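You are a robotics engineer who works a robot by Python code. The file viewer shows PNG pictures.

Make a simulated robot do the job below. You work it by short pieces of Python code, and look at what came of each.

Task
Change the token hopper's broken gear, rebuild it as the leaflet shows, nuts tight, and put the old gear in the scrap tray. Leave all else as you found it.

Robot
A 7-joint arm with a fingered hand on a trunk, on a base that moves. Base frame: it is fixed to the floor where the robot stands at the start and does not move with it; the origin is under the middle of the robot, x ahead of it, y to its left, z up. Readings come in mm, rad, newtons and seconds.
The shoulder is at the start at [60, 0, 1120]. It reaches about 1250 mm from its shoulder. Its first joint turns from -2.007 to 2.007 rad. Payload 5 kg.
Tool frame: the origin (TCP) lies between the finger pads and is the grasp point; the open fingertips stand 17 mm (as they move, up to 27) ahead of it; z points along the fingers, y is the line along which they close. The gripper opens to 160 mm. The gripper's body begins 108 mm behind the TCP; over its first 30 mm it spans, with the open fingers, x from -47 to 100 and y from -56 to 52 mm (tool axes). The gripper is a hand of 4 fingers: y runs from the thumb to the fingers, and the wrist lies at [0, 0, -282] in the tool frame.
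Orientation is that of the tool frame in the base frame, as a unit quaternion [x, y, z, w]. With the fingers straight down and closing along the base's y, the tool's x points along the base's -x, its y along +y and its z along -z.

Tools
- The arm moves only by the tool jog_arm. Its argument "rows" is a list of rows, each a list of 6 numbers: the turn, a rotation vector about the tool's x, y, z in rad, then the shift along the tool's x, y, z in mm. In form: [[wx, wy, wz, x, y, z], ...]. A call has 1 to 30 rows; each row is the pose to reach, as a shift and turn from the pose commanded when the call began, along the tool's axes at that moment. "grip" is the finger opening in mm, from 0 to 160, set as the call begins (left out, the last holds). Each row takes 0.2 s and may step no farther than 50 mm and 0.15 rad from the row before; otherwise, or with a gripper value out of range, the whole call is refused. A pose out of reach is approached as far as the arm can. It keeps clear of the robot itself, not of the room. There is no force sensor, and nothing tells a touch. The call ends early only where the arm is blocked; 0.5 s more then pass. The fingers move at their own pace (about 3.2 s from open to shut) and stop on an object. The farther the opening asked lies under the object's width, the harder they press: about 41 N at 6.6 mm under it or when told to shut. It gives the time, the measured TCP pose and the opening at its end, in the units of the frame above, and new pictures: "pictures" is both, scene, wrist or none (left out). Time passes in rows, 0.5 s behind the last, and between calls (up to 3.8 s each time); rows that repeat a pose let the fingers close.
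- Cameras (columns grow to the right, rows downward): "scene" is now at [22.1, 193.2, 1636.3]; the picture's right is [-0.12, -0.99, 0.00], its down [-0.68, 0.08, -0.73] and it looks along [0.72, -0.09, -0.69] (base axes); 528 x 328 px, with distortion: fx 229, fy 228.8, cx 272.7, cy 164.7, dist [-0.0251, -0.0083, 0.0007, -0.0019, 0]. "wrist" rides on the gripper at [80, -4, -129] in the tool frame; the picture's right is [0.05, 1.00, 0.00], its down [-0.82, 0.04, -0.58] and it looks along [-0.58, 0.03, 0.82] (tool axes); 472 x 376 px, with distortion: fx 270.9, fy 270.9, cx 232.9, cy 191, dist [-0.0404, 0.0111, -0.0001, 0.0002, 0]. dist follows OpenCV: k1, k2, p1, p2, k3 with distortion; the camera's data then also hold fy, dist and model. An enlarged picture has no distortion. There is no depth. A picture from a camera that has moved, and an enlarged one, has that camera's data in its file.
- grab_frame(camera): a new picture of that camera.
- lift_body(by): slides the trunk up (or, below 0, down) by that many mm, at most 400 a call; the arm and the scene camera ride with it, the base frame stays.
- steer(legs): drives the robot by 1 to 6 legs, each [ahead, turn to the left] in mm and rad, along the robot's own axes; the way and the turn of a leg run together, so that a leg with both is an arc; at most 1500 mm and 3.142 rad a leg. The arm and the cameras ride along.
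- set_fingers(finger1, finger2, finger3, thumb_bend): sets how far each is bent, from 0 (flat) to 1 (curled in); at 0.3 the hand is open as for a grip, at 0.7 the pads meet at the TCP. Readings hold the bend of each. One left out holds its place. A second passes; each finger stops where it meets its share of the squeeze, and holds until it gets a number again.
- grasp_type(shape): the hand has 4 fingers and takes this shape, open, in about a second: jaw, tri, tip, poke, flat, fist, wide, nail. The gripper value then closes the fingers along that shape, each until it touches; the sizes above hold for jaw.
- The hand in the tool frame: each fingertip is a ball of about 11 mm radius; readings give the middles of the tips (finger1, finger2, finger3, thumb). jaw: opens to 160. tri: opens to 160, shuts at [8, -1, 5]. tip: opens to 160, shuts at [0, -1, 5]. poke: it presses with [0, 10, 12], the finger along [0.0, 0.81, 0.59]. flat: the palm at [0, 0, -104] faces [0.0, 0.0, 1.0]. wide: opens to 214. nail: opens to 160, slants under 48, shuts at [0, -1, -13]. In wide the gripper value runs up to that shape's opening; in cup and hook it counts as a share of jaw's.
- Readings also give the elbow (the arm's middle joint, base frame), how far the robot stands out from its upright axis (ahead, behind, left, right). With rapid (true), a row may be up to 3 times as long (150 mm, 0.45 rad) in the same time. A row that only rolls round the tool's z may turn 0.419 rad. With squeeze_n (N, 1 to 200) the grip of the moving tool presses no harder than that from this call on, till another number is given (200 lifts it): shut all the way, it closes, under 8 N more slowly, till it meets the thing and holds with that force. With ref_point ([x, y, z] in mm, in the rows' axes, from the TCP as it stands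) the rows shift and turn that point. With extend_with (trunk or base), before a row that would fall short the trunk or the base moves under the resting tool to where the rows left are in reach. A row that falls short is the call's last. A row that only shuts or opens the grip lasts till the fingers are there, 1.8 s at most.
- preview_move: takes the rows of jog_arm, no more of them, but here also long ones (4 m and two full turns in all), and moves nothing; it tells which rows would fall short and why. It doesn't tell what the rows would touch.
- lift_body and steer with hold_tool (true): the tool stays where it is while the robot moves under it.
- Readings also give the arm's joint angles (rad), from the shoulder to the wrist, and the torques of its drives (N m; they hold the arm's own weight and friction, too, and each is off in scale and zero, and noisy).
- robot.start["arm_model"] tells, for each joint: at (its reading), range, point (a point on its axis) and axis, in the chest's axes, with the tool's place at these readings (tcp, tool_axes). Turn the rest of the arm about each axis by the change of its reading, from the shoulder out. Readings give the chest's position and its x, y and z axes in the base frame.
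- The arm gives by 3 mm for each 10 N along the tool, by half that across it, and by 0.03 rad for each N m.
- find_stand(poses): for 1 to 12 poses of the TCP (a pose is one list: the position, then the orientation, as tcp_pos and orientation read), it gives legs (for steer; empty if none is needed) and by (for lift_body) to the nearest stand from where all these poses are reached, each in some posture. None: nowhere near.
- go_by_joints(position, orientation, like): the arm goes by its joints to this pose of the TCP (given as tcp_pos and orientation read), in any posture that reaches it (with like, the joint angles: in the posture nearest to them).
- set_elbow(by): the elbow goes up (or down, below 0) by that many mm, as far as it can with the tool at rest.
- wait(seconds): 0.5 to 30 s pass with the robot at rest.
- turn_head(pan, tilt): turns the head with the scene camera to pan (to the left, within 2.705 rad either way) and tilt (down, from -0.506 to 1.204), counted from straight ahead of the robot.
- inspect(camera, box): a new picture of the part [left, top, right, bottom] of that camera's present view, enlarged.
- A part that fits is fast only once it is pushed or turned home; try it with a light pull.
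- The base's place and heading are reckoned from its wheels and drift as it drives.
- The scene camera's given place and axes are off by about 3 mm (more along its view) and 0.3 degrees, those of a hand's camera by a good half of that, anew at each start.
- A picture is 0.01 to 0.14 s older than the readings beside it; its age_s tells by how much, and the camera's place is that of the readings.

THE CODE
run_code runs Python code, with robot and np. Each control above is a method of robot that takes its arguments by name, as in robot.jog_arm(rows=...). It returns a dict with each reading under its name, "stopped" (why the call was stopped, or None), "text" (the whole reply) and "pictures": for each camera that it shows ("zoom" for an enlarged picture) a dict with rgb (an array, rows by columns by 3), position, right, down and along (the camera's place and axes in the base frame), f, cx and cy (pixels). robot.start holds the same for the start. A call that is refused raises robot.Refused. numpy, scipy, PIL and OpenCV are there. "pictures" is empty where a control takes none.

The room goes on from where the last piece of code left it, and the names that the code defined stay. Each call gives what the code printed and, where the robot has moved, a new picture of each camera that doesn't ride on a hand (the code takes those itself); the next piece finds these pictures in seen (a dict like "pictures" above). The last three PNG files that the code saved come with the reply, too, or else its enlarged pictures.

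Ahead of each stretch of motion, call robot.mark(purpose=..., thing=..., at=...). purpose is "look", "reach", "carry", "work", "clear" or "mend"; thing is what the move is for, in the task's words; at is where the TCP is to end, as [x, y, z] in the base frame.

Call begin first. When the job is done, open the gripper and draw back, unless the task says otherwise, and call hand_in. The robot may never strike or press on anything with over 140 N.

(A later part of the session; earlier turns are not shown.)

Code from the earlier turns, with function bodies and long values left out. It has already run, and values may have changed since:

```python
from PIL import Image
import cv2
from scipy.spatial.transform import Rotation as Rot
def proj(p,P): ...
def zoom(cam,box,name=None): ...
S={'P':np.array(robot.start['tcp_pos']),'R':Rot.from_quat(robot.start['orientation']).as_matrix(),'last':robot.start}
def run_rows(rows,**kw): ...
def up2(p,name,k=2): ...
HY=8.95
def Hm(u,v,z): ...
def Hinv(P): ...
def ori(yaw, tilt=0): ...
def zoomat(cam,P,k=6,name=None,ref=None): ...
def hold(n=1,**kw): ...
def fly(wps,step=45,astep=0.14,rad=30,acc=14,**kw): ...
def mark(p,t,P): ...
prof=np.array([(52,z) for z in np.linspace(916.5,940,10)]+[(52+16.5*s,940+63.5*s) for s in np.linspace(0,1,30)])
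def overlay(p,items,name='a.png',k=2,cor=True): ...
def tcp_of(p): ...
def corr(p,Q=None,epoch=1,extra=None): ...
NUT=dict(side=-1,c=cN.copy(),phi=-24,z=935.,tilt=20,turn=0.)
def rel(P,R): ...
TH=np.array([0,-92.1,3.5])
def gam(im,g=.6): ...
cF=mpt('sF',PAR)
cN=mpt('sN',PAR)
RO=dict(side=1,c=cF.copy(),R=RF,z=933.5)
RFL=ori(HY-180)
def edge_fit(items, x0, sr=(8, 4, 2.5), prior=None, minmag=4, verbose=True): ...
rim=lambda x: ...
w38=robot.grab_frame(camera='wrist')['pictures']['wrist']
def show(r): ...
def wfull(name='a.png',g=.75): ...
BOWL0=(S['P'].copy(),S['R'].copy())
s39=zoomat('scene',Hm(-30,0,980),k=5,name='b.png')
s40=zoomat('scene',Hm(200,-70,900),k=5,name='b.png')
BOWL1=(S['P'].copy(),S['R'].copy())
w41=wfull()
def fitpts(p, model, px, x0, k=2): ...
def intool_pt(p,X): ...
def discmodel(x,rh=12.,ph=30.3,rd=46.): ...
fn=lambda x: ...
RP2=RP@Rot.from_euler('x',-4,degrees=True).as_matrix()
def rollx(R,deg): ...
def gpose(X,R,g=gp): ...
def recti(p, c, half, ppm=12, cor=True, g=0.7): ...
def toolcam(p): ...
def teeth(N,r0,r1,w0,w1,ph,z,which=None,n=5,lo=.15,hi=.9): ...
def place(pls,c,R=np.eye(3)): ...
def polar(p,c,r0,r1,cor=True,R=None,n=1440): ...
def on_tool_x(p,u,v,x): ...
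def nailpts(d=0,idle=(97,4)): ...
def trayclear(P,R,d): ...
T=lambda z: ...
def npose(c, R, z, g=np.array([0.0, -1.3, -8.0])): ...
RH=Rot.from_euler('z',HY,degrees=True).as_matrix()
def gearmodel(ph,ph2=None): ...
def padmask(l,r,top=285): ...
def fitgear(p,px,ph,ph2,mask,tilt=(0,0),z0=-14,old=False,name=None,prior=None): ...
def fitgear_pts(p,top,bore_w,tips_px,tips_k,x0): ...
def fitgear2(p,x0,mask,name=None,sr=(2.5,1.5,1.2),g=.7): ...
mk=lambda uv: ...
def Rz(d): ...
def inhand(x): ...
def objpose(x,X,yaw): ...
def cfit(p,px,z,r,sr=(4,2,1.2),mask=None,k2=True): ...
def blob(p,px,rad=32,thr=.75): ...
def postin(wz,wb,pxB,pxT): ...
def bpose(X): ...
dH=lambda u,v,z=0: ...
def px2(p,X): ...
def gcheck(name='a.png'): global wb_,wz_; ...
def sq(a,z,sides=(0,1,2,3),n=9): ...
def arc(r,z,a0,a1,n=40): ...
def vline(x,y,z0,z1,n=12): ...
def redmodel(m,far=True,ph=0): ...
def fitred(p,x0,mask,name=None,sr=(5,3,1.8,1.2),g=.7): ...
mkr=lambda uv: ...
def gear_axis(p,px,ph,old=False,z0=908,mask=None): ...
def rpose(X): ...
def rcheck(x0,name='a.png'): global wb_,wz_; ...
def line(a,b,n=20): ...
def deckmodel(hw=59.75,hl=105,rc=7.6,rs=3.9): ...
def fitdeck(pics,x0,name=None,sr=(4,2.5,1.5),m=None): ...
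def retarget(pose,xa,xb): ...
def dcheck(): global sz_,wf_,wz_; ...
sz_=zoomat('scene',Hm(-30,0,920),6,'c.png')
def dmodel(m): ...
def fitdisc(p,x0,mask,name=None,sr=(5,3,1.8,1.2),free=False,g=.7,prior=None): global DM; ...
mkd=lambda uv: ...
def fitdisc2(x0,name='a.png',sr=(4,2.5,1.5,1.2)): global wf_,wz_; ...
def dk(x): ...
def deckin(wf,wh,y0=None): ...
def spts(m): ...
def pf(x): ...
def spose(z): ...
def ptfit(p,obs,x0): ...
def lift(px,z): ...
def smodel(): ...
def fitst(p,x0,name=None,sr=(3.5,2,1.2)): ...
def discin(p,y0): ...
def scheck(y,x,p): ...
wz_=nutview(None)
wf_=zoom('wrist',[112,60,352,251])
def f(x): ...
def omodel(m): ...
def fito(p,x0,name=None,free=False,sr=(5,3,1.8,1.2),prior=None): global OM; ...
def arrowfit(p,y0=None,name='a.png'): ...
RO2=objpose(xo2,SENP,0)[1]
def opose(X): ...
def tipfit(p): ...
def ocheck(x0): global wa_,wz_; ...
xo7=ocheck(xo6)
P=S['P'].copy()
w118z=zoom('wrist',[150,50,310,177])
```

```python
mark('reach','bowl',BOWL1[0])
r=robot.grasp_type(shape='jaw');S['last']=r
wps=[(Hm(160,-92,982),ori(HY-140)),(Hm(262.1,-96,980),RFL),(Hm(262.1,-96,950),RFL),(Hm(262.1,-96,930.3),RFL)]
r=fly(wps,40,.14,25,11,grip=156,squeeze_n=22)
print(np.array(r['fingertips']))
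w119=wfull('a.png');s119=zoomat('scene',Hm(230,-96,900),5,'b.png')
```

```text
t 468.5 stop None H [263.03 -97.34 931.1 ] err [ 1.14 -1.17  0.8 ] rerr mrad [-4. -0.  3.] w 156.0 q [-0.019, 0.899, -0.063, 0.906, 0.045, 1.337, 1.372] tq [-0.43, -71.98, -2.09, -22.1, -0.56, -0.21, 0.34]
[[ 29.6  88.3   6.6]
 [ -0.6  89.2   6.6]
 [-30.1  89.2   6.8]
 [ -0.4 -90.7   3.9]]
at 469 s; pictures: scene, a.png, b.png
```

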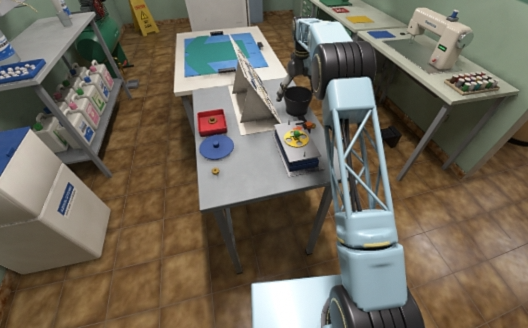

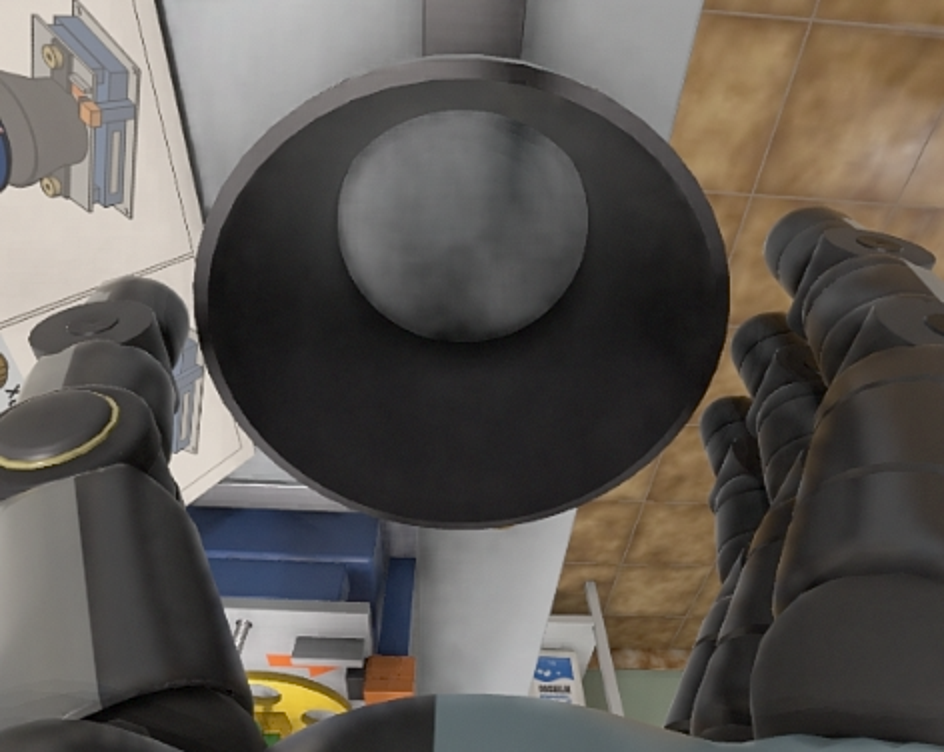

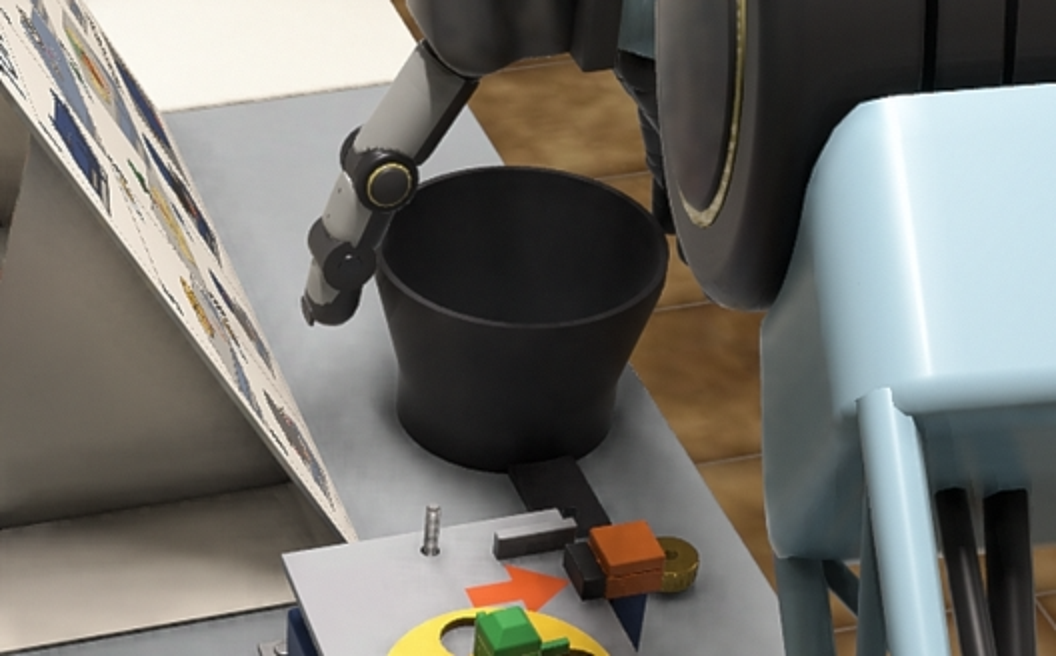

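```python
r=run_rows([rel(S['P']+RFL@np.array([0,-.6,0]),RFL)]);r=hold(2,grip=110,squeeze_n=22)
print(np.array(r['fingertips']));w120=wfull('a.png')
P=S['P'].copy();mark('carry','bowl',BOWL0[0])
r=run_rows([rel(P+[0,0,z],RFL) for z in (3,10,22,38,55)])
w121=wfull('b.png');s121=zoomat('scene',Hm(230,-96,930),5,'c.png');print(np.array(r['fingertips']))
```

```text
t 469.2 stop None H [263.84 -96.16 930.8 ] err [ 1.84 -0.46  0.5 ] rerr mrad [-4. -2.  3.] w 156.0 q [-0.019, 0.895, -0.063, 0.913, 0.044, 1.332, 1.37] tq [-2.03, -71.35, -1.4, -21.34, -0.4, -0.28, 0.08]
t 471.3 stop None H [264.18 -95.91 930.3 ] err [ 2.14 -0.16  0.  ] rerr mrad [-2. -0.  3.] w 123.7 q [-0.017, 0.897, -0.061, 0.911, 0.047, 1.333, 1.37] tq [-1.99, -73.06, -1.48, -22.59, -0.28, -0.25, 0.37]
[[ 29.6  68.4   7.2]
 [ -0.1  74.8   5.6]
 [-29.7  67.5   6.9]
 [ -0.3 -76.6   4.9]]
t 472.8 stop None H [261.22 -95.42 987.2 ] err [-0.86 -0.16  1.9 ] rerr mrad [-4. -2.  3.] w 123.7 q [-0.019, 0.878, -0.065, 0.824, 0.049, 1.438, 1.372] tq [-0.58, -72.65, -0.58, -23.37, -0.2, -0.03, 0.19]
[[ 29.6  68.4   7.2]
 [ -0.1  74.8   5.6]
 [-29.7  67.5   6.9]
 [ -0.3 -76.6   4.9]]
at 473 s; pictures: scene, a.png, b.png, c.png
```

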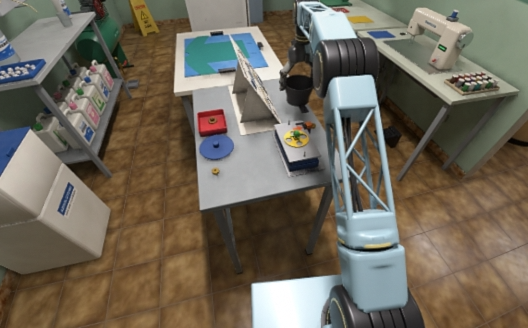

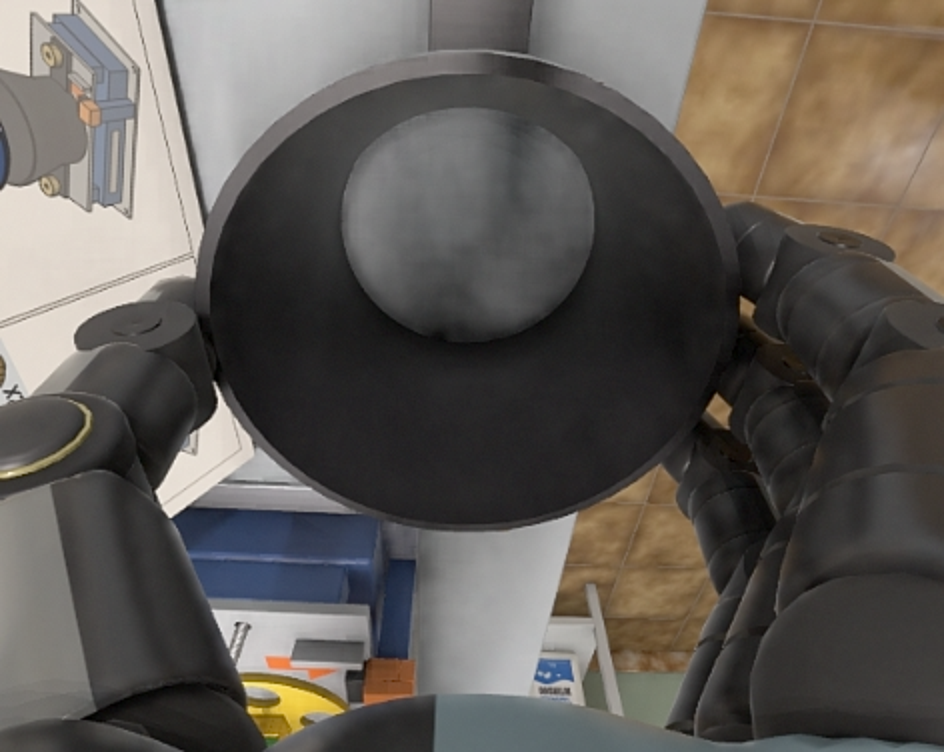

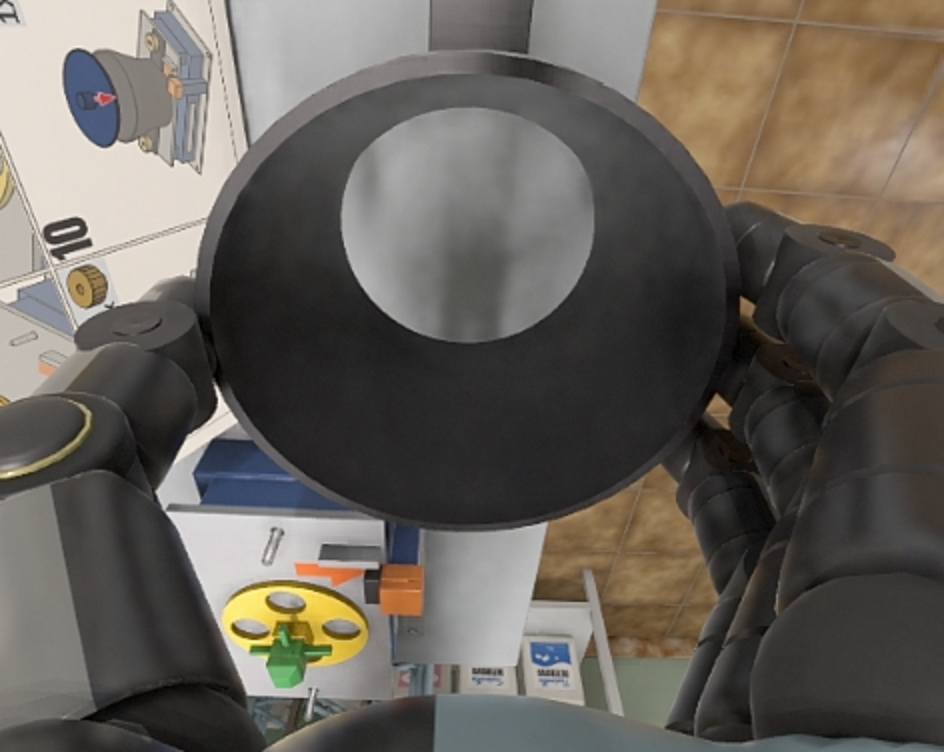

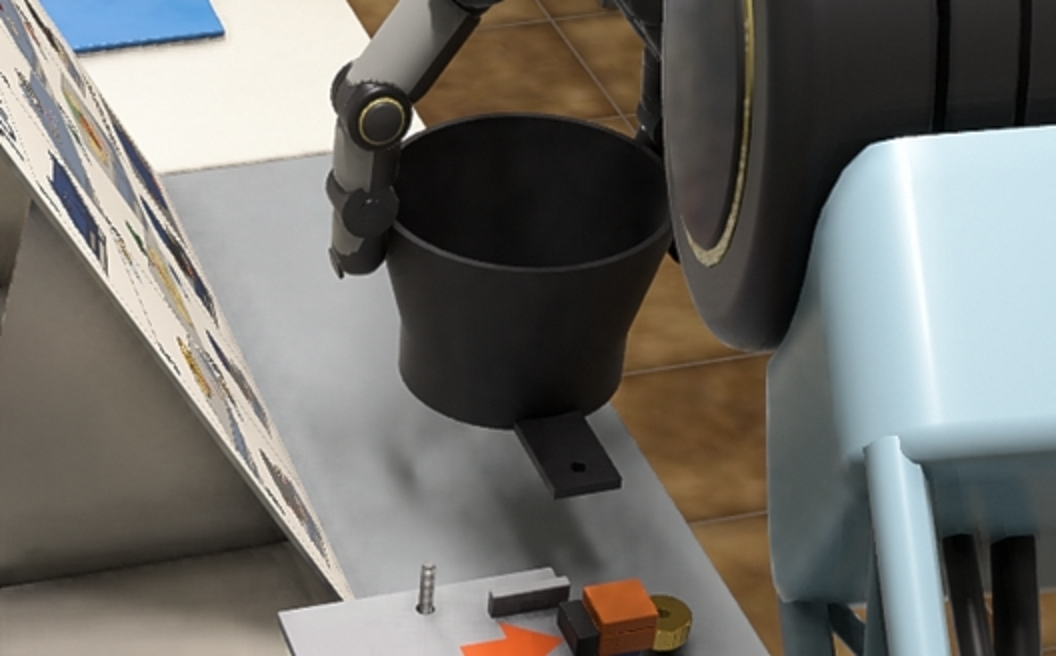

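```python
def bmodel(m):
    ri,rb,w_=m
    return [arc(68,0,-55,55,40),arc(68,0,125,235,40),arc(ri,0,-60,60,40),arc(ri,0,130,230,30),arc(rb,-90,0,360,80),line((70,w_,-84.5),(82,w_,-84.5),10),line((70,-w_,-84.5),(82,-w_,-84.5),10)]
def fitb(p,x0,name=None,free=False,sr=(5,3,1.8,1.2),prior=None):
    global BM
    q=toolcam(p)
    def mod(x):
        c,Rg=inhand(x[:6]);return place(bmodel(x[6:] if free else BM),c,Rg)
    x=edge_fit([(q,mod,None)],list(x0)+(list(BM) if free else []),sr=sr,prior=(prior or [9]*6)+([5]*3 if free else []),minmag=2)
    if free: BM=x[6:]
    if name:
        im=np.array(Image.fromarray(gam(p['rgb'],.6)).resize((944,752),Image.BICUBIC))
        for pl in mod(x): cv2.polylines(im,[np.round(((proj(q,pl)+.5)*2-.5)*8).astype(np.int32)],False,(0,255,0),1,cv2.LINE_AA,3)
        Image.fromarray(im).save(name)
    return x[:6]
BM=np.array([64.5,50,16.])
xb119=fitb(w119,[0,-.5,-9.5,0,0,180],'a.png',free=True,prior=[9,9,9,.1,.1,9])
xb38=fitb(w38,xb119+[0,.8,0,0,0,0],'b.png');xb=fitb(w121,xb119+[.5,1,-1,0,0,0],'c.png')
```

```text
fit [  1.43  -0.5   -9.03   0.24   0.01 180.19  64.46  49.37  16.27] n [220] med 0.07
fit [  1.73   0.32  -8.98   0.11  -0.48 179.81] n [221] med 0.18
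fit [  2.57   0.73 -10.81  -0.2   -0.06 180.12] n [224] med 0.15
at 473 s; pictures: a.png, b.png, c.png
```

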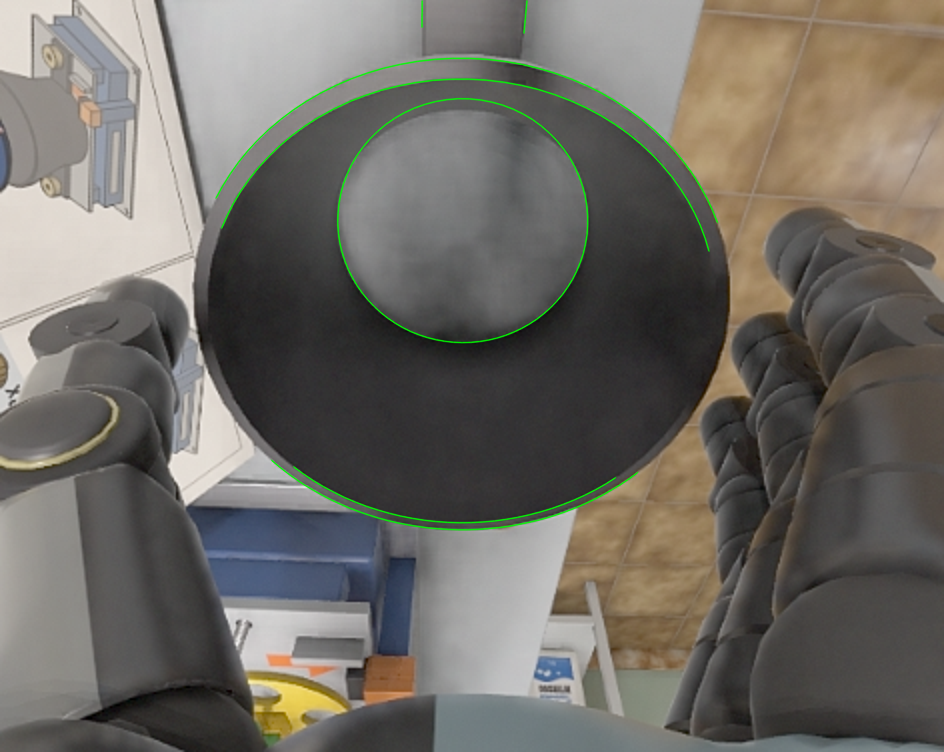

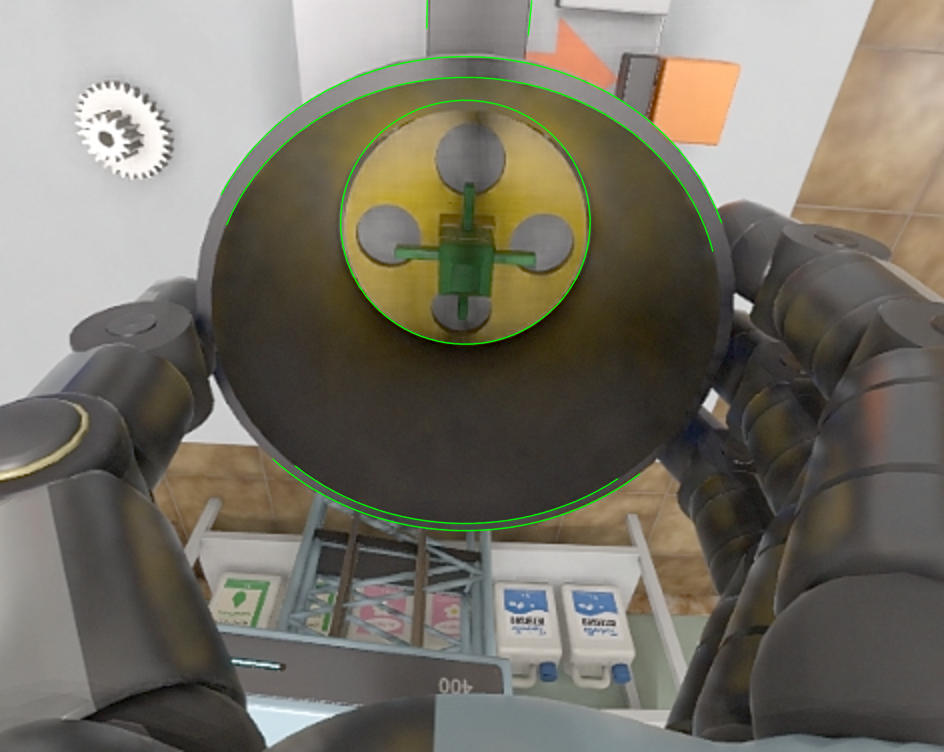

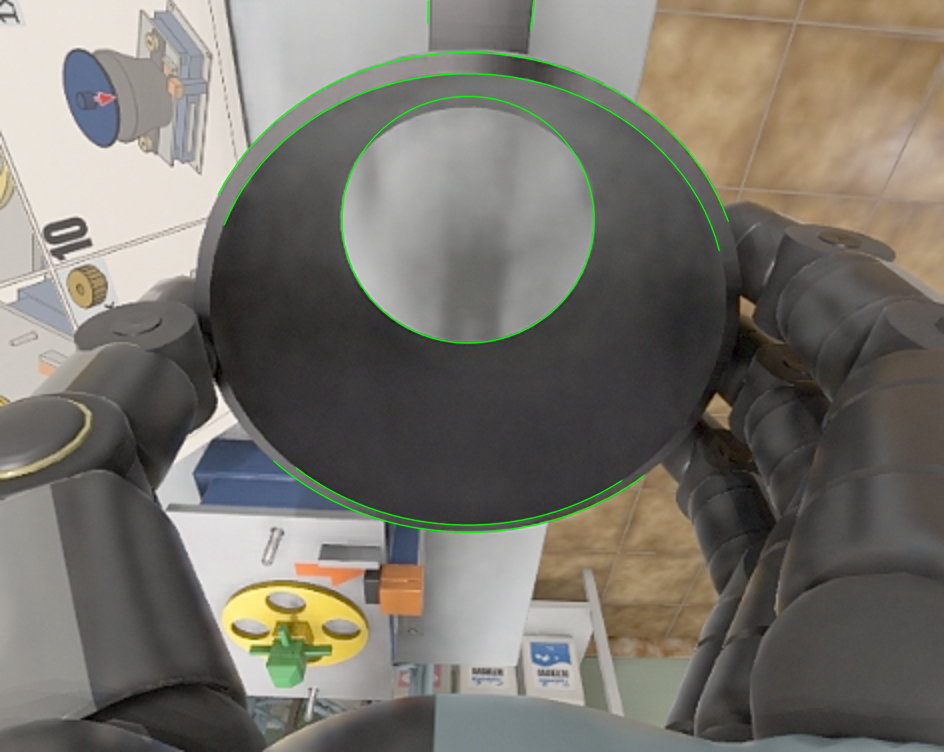

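```python
BP=retarget(BOWL0,xb38,xb);print(Hinv(BP[0]))
wps=[(Hm(250,-96,1046),RFL),(Hm(95,-80,1048),BP[1]),(BP[0]+[0,0,52],BP[1]),(BP[0]+[0,0,36],BP[1]),(BP[0]+[0,0,27],BP[1])]
r=fly(wps,34,.1,18,8)
w122=wfull('a.png');xb2=fitb(w122,xb,None,sr=(2.5,1.5,1.2));s122=zoomat('scene',Hm(-70,0,935),6,'c.png')
w122z=zoom('wrist',[160,35,310,155]);up2(w122z,'b.png')
```

```text
[ -0.79   0.55 995.19]
t 476.0 stop None H [   0.15   -1.29 1023.6 ] err [ 1.23 -1.66  1.41] rerr mrad [-3.  0. -2.] w 123.6 q [-0.127, 0.264, -0.07, 1.77, 0.023, 1.117, 1.461] tq [-1.38, -42.5, 0.01, -21.21, -0.06, -0.24, 0.19]
fit [  2.7    0.79 -11.02   0.03   0.08 180.08] n [220] med 0.18
at 476 s; pictures: scene, a.png, c.png, b.png
```

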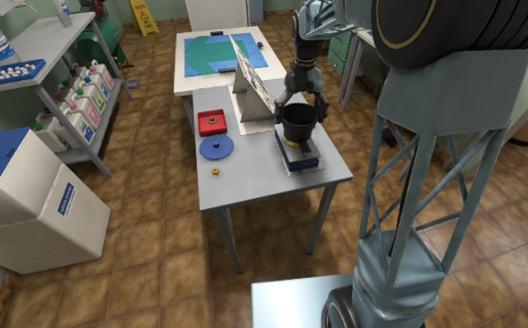

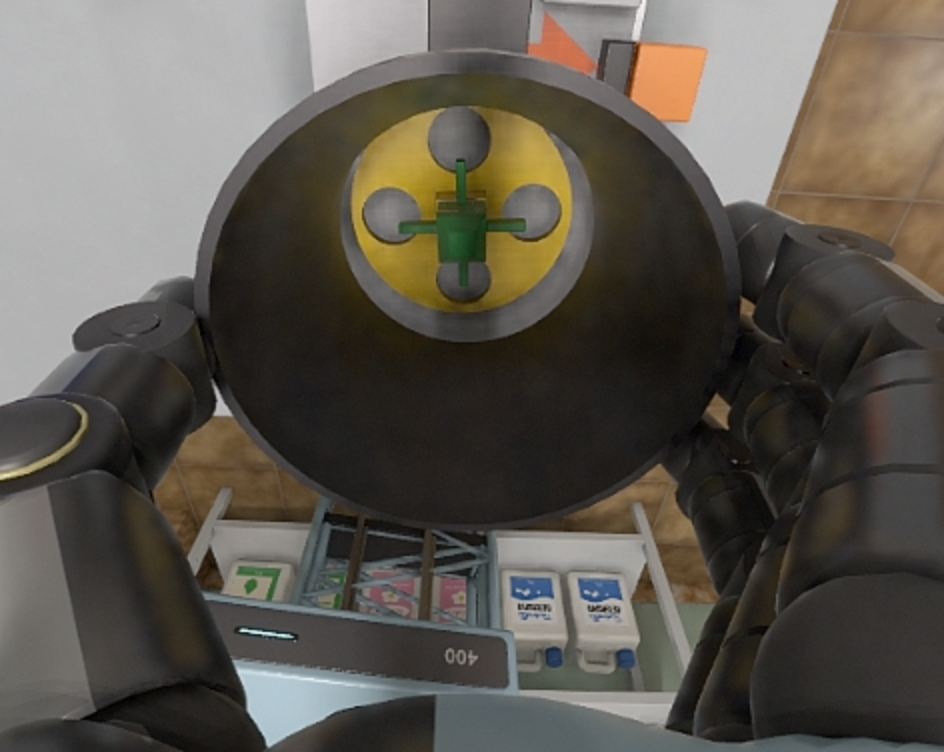

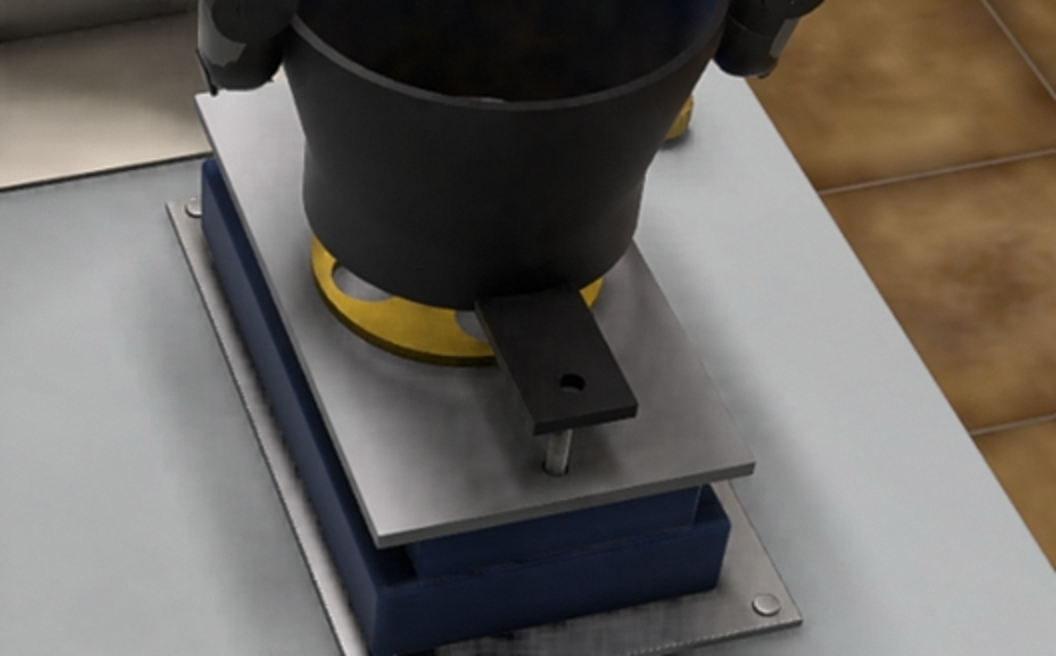

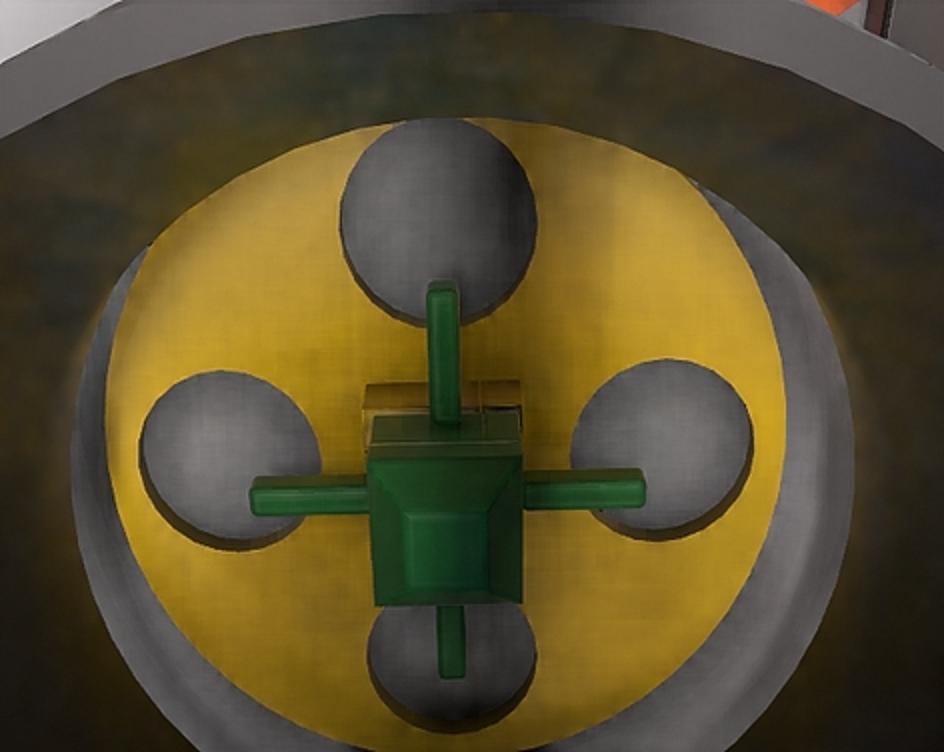

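```python
def bcheck(x0,y0=None,hole0=None):
    global wf_,wz_,sz_
    wf_=wfull(None);x=fitb(wf_,x0,None,sr=(2.5,1.5,1.2));wz_=zoom('wrist',[160,45,310,165]);sz_=zoomat('scene',Hm(-70,0,935),6,None)
    q=corr(wz_)
    mod=lambda x:place([arc(47.14,0,75,160,50),arc(47.14,0,-160,-65,50)]+[arc(12.73,0,a0,a0+280,36)+30.28*np.array([np.cos(t),np.sin(t),0]) for t,a0 in ((np.pi/2,-50),(-np.pi/2,130),(0,220))],x[:3],Rz(HY+x[3]))
    y=edge_fit([(q,mod,None)],y0 if y0 is not None else list(Hm(0.5,0,921))+[4],sr=(9,5,2.5,1.2));overlay(wz_,[(p_,(255,0,0)) for p_ in mod(y)],'b.png')
    Pt,Rt=tcp_of(wf_);c,Rg=inhand(x);bot=Pt+Rt@(c+Rg@[0,0,-90]);print('bowl bottom - disc',Hinv(bot)-Hinv(y[:3]),'rot',Rot.from_matrix(RH.T@Rt@Rg).as_rotvec(degrees=True))
    ear=Pt+Rt@(c+Rg@[-92.3,0,-84.5]);qs=corr(sz_);ze=ear[2]-(y[2]-921)
    h=edge_fit([(qs,lambda x:[arc(4,ze,0,360,32)+[x[0],x[1],0]],None)],ear[:2] if hole0 is None else hole0,sr=(4,2.5,1.5),verbose=False,minmag=1.5)
    overlay(sz_,[(arc(4,ze,0,360,32)+[h[0],h[1],0],(0,255,0))],'c.png');print('near hole (scene)',Hinv(np.r_[h,ze]),'pred',Hinv(ear))
    return x,y
xb2,yb=bcheck(xb2)
q=corr(w38);y38=edge_fit([(q,lambda x:place([arc(47.14,0,75,160,50),arc(47.14,0,-160,-65,50)]+[arc(12.73,0,a0,a0+280,36)+30.28*np.array([np.cos(t),np.sin(t),0]) for t,a0 in ((np.pi/2,-50),(-np.pi/2,130),(0,220))],x[:3],Rz(HY+x[3])),None)],list(Hm(0.5,0,921))+[0],sr=(4,2.5,1.2))
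Pt,Rt=tcp_of(w38);c,Rg=inhand(xb38);print('as found',Hinv(Pt+Rt@(c+Rg@[0,0,-90]))-Hinv(y38[:3]),Rot.from_matrix(RH.T@Rt@Rg).as_rotvec(degrees=True))
```

```text
fit [  2.69   0.8  -10.98   0.04   0.04 180.07] n [222] med 0.18
fit [519.56  42.97 920.87   4.08] n [208] med 0.19
bowl bottom - disc [ 0.68 -2.13 24.28] rot [ 0.17  0.3  -0.45]
near hole (scene) [-92.64  -0.95 951.27] pred [-92.22   0.13 951.14]
fit [519.84  41.87 921.29  -0.05] n [203] med 0.19
as found [-0.09  0.05 -4.79] [-0.24  0.4   0.09]
at 476 s; pictures: b.png, c.png
```

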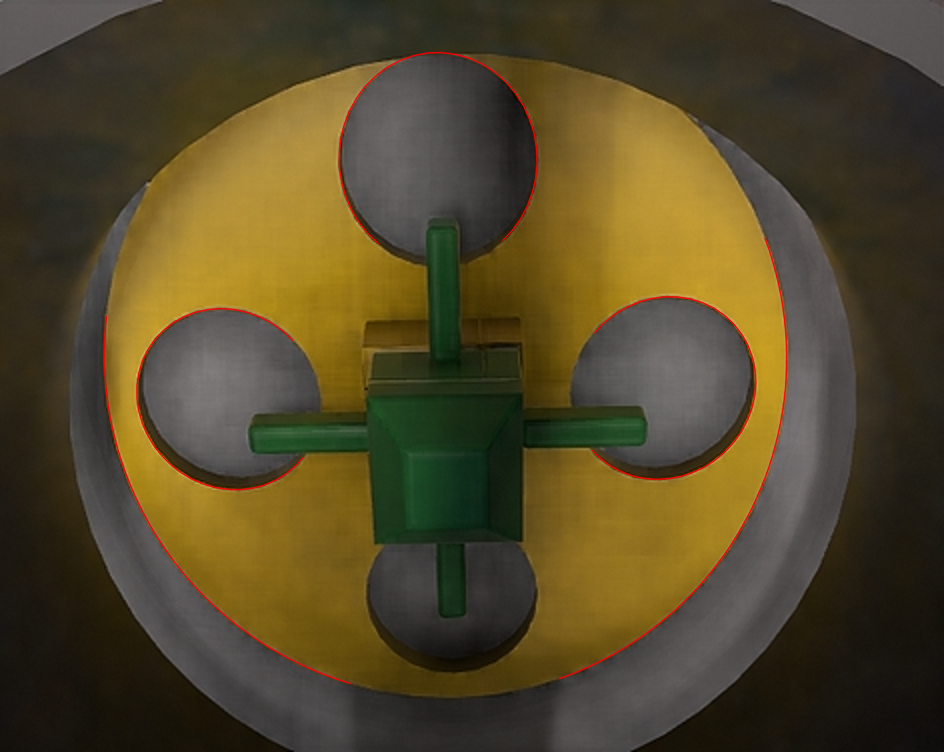

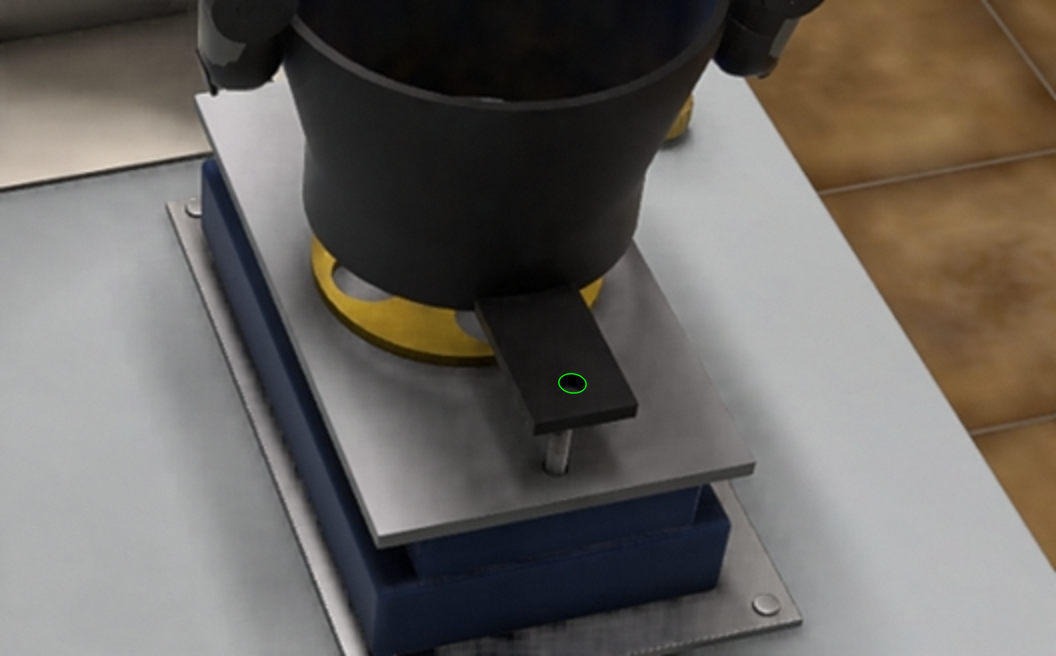

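```python
RB2=Rz(.55)@S['R'];P=S['P']+dH(-.5,1.7)
r=run_rows([rel(P-[0,0,z],RB2) for z in (1.5,3.5,5.2)])
xb3,yb=bcheck(xb2,yb)
```

```text
t 477.5 stop None H [  -0.85    0.6  1018.1 ] err [ 0.7  -1.55  1.11] rerr mrad [-5. -0. -3.] w 123.6 q [-0.129, 0.267, -0.068, 1.778, 0.021, 1.105, 1.456] tq [-1.97, -40.86, -0.02, -20.85, -0.39, -0.19, 0.45]
fit [  2.73   0.81 -11.12   0.04   0.1  180.06] n [216] med 0.2
fit [519.03  41.53 920.35   4.12] n [208] med 0.2
bowl bottom - disc [ 0.8  -0.12 17.68] rot [0.18 0.36 0.08]
near hole (scene) [-92.64   0.22 944.76] pred [-92.86  -0.06 944.11]
at 477 s; pictures: scene, b.png, c.png
```

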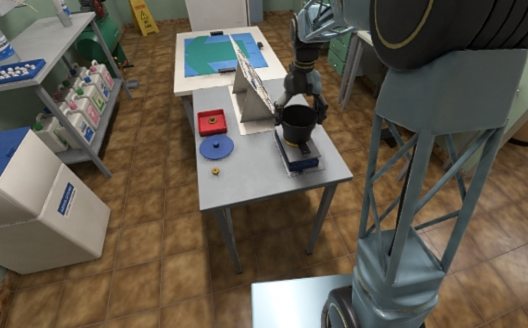

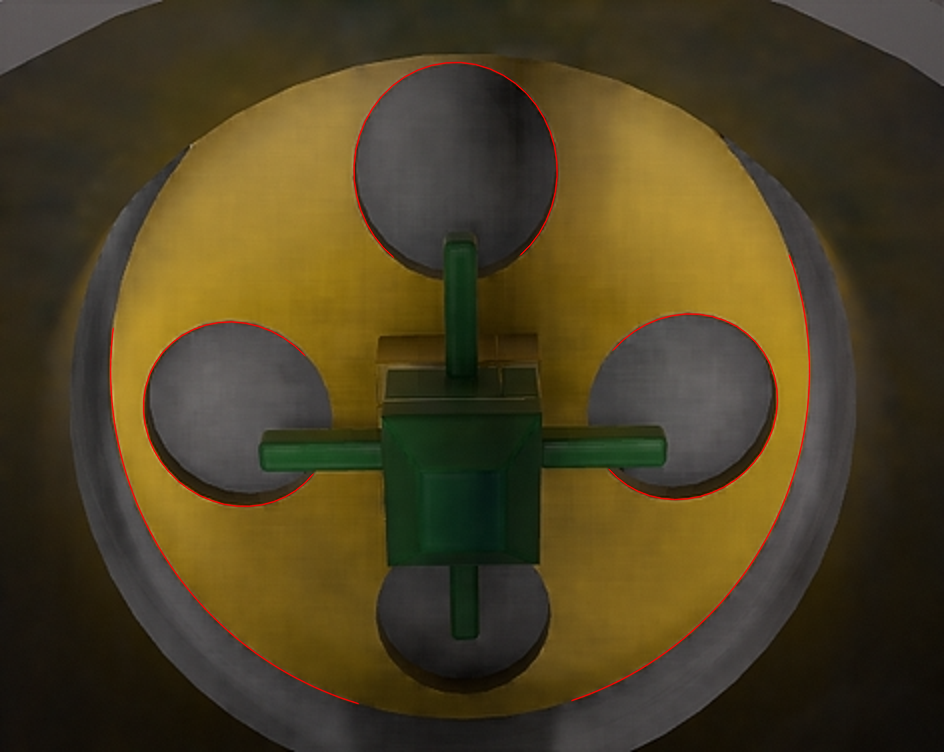

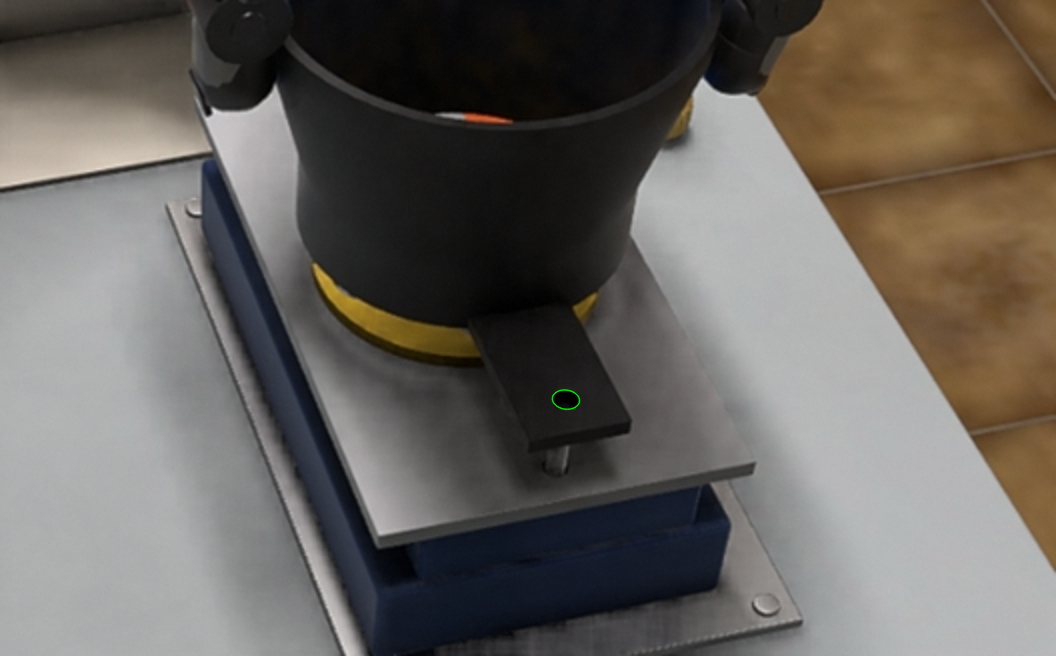

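```python
P=S['P']+dH(-.3,0)
r=run_rows([rel(P-[0,0,z],RB2) for z in (1.5,4,7,10)])
xb4,yb=bcheck(xb3,yb)
```

```text
t 478.8 stop None H [  -0.69    2.8  1006.4 ] err [ 0.79  0.69 -0.59] rerr mrad [-5. -0. -5.] w 123.6 q [-0.131, 0.276, -0.068, 1.791, 0.023, 1.084, 1.456] tq [-1.25, -43.04, -0.44, -20.82, -0.33, -0.02, 0.38]
fit [  2.7    0.79 -11.09  -0.02   0.13 180.12] n [220] med 0.19
fit [520.82  41.97 920.61   4.12] n [208] med 0.19
bowl bottom - disc [0.82 0.24 6.74] rot [0.07 0.37 0.15]
near hole (scene) [-90.75  -0.36 933.84] pred [-91.     0.34 933.45]
at 479 s; pictures: scene, b.png, c.png
```

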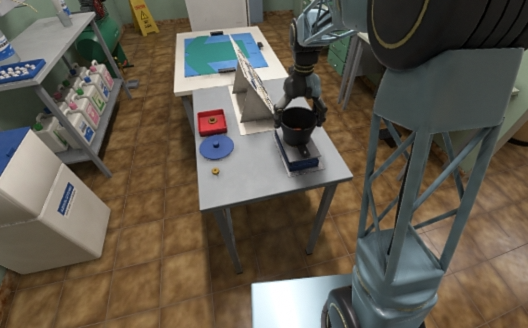

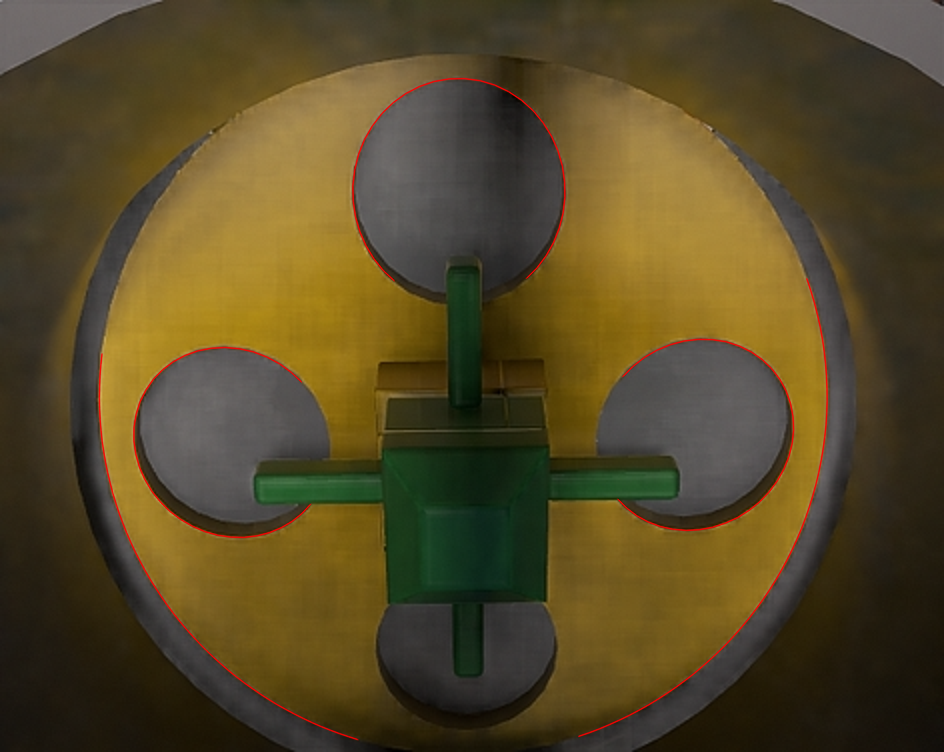

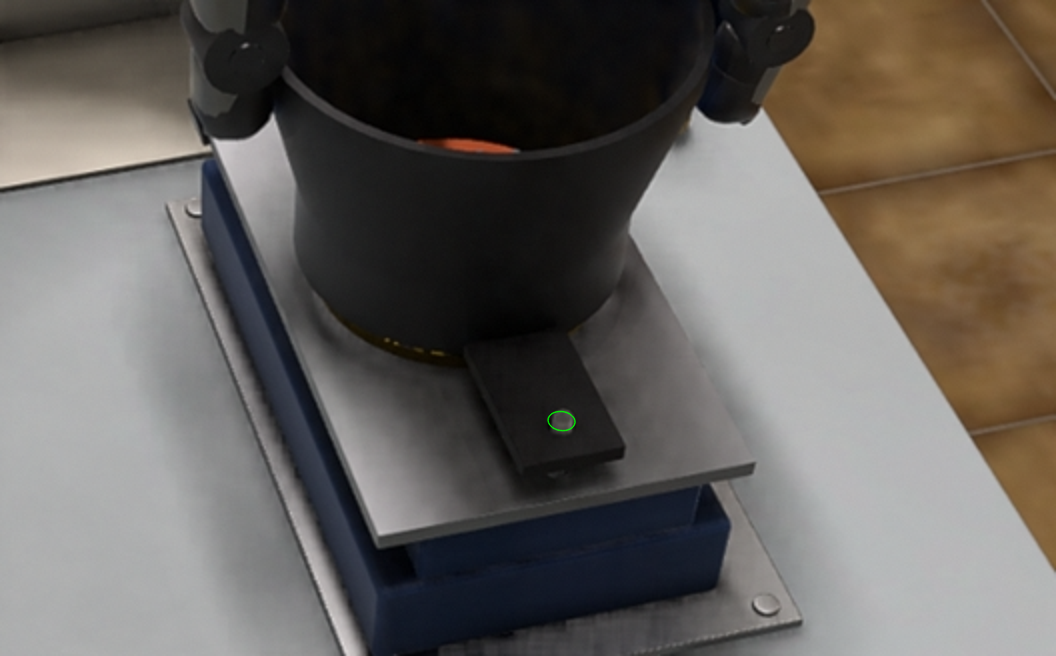

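```python
P=S['P']+dH(-.3,-.1)
r=run_rows([rel(P-[0,0,z],RB2) for z in (2.5,6.5,10,12.4)])
xb5,yb=bcheck(xb4,yb);up2(sz_,'c.png')
```

```text
t 479.7 stop None H [ -1.66   1.85 995.4 ] err [ 0.27 -0.26  0.81] rerr mrad [-5. -0. -5.] w 123.4 q [-0.131, 0.283, -0.07, 1.806, 0.021, 1.059, 1.457] tq [-1.12, -42.48, -0.57, -19.92, -0.21, -0.11, 0.41]
fit [  2.75   0.57 -10.91   0.09  -0.11 180.15] n [214] med 0.19
fit [520.13  43.48 920.06   4.1 ] n [192] med 0.19
bowl bottom - disc [ 0.35  0.4  -4.36] rot [0.19 0.54 0.11]
near hole (scene) [-91.9    0.74 923.02] pred [-91.9    2.16 922.08]
at 480 s; pictures: scene, b.png, c.png
```

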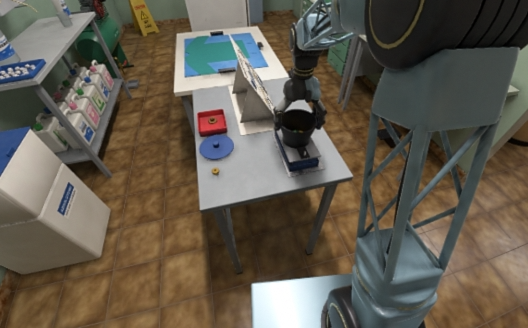

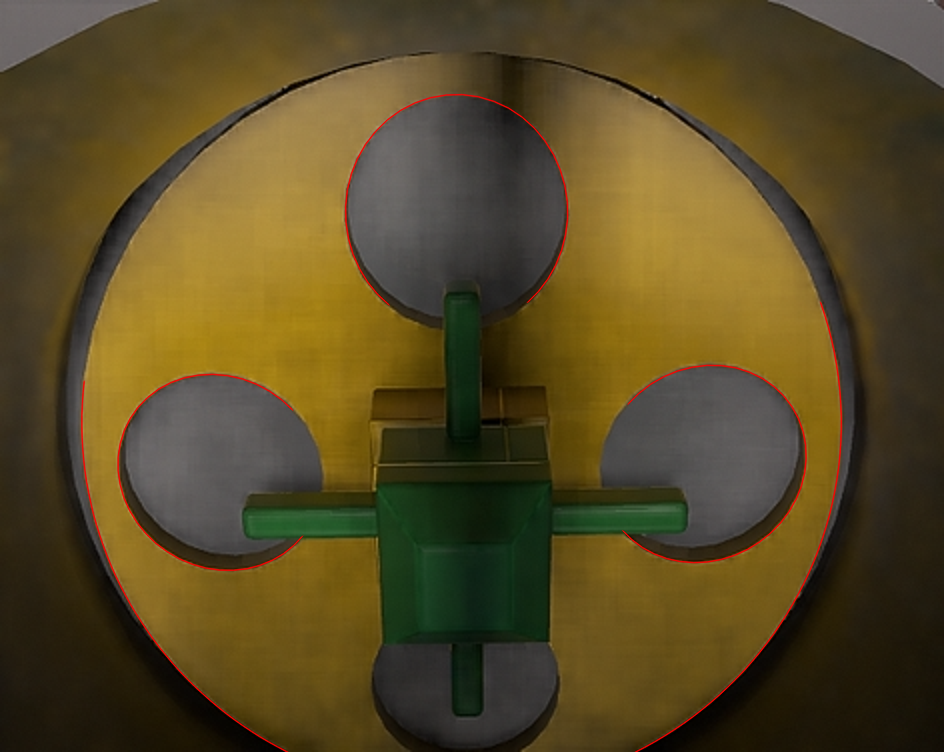

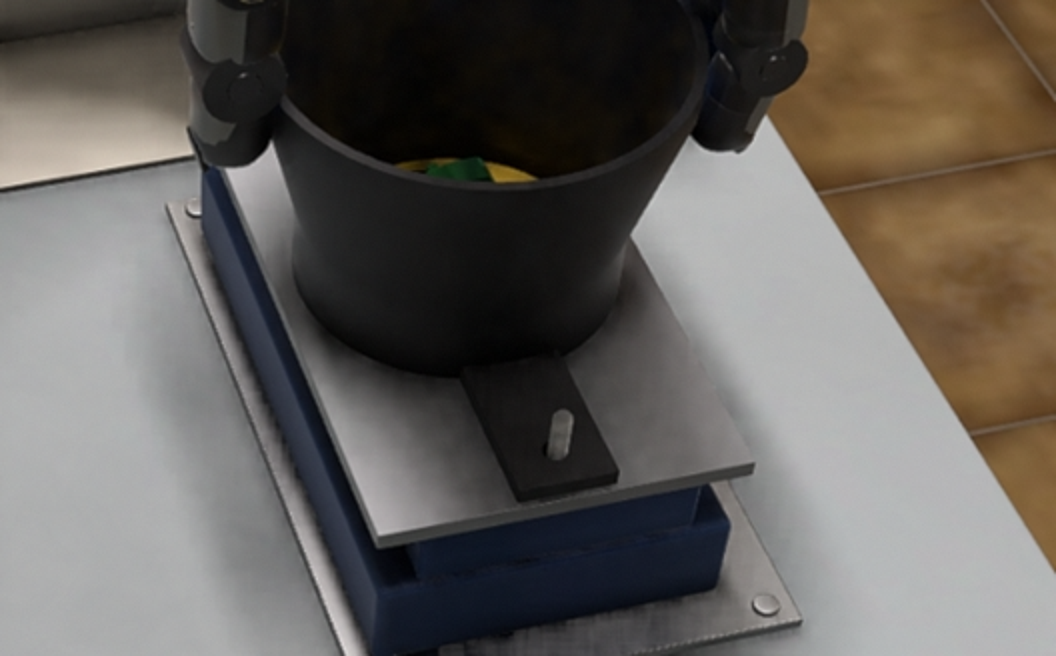

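```python
r=run_rows([rel(S['P']+dH(-.1,-.3,-1.0),RB2)])
P=S['P'].copy();mark('clear','bowl',P+[0,0,45])
r=run_rows([rel(P+[0,0,z],S['R']) for z in (0,.3,.6,1.2,8,22,36,45)],grip=156)
w123=wfull('a.png');s123=zoomat('scene',Hm(-40,0,945),5,'c.png')
print(NUT,TH,RO,RP2,Hinv(cN),Hinv(cF),prof[::8])
```

```text
t 480.1 stop None H [ -1.92   1.49 995.2 ] err [ 0.12 -0.35  1.61] rerr mrad [-9. -3. -5.] w 123.0 q [-0.131, 0.283, -0.07, 1.806, 0.021, 1.058, 1.457] tq [-0.94, -38.84, -2.19, -18.85, -0.42, 0.09, 0.24]
t 483.4 stop None H [  -0.95    0.61 1039.3 ] err [ 1.22 -1.05  0.71] rerr mrad [-5. -2. -3.] w 156.5 q [-0.133, 0.251, -0.072, 1.751, 0.021, 1.148, 1.456] tq [-0.27, -40.57, 0.91, -21.77, -0.14, 0.03, 0.28]
{'side': 1, 'c': array([611.48,  56.83, 938.09]), 'phi': 28, 'z': 943.8, 'tilt': 20, 'turn': 795, 'zg': 937.5199999999998} [  0.  -92.1   3.5] {'side': 1, 'c': array([611.78,  56.83, 938.09]), 'R': array([[ 0.9 , -0.18, -0.4 ],
       [-0.17, -0.98,  0.08],
       [-0.41,  0.  , -0.91]]), 'z': 937.8999999999997} [[-0.94  0.35  0.02]
 [ 0.35  0.93  0.07]
 [ 0.    0.07 -1.  ]] [-92.35   0.08 938.09] [ 92.61   0.05 938.09] [[ 52.   916.5 ]
 [ 52.   937.39]
 [ 55.41 953.14]
 [ 59.97 970.66]
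 [ 64.52 988.17]]
at 483 s; pictures: scene, a.png, c.png
```

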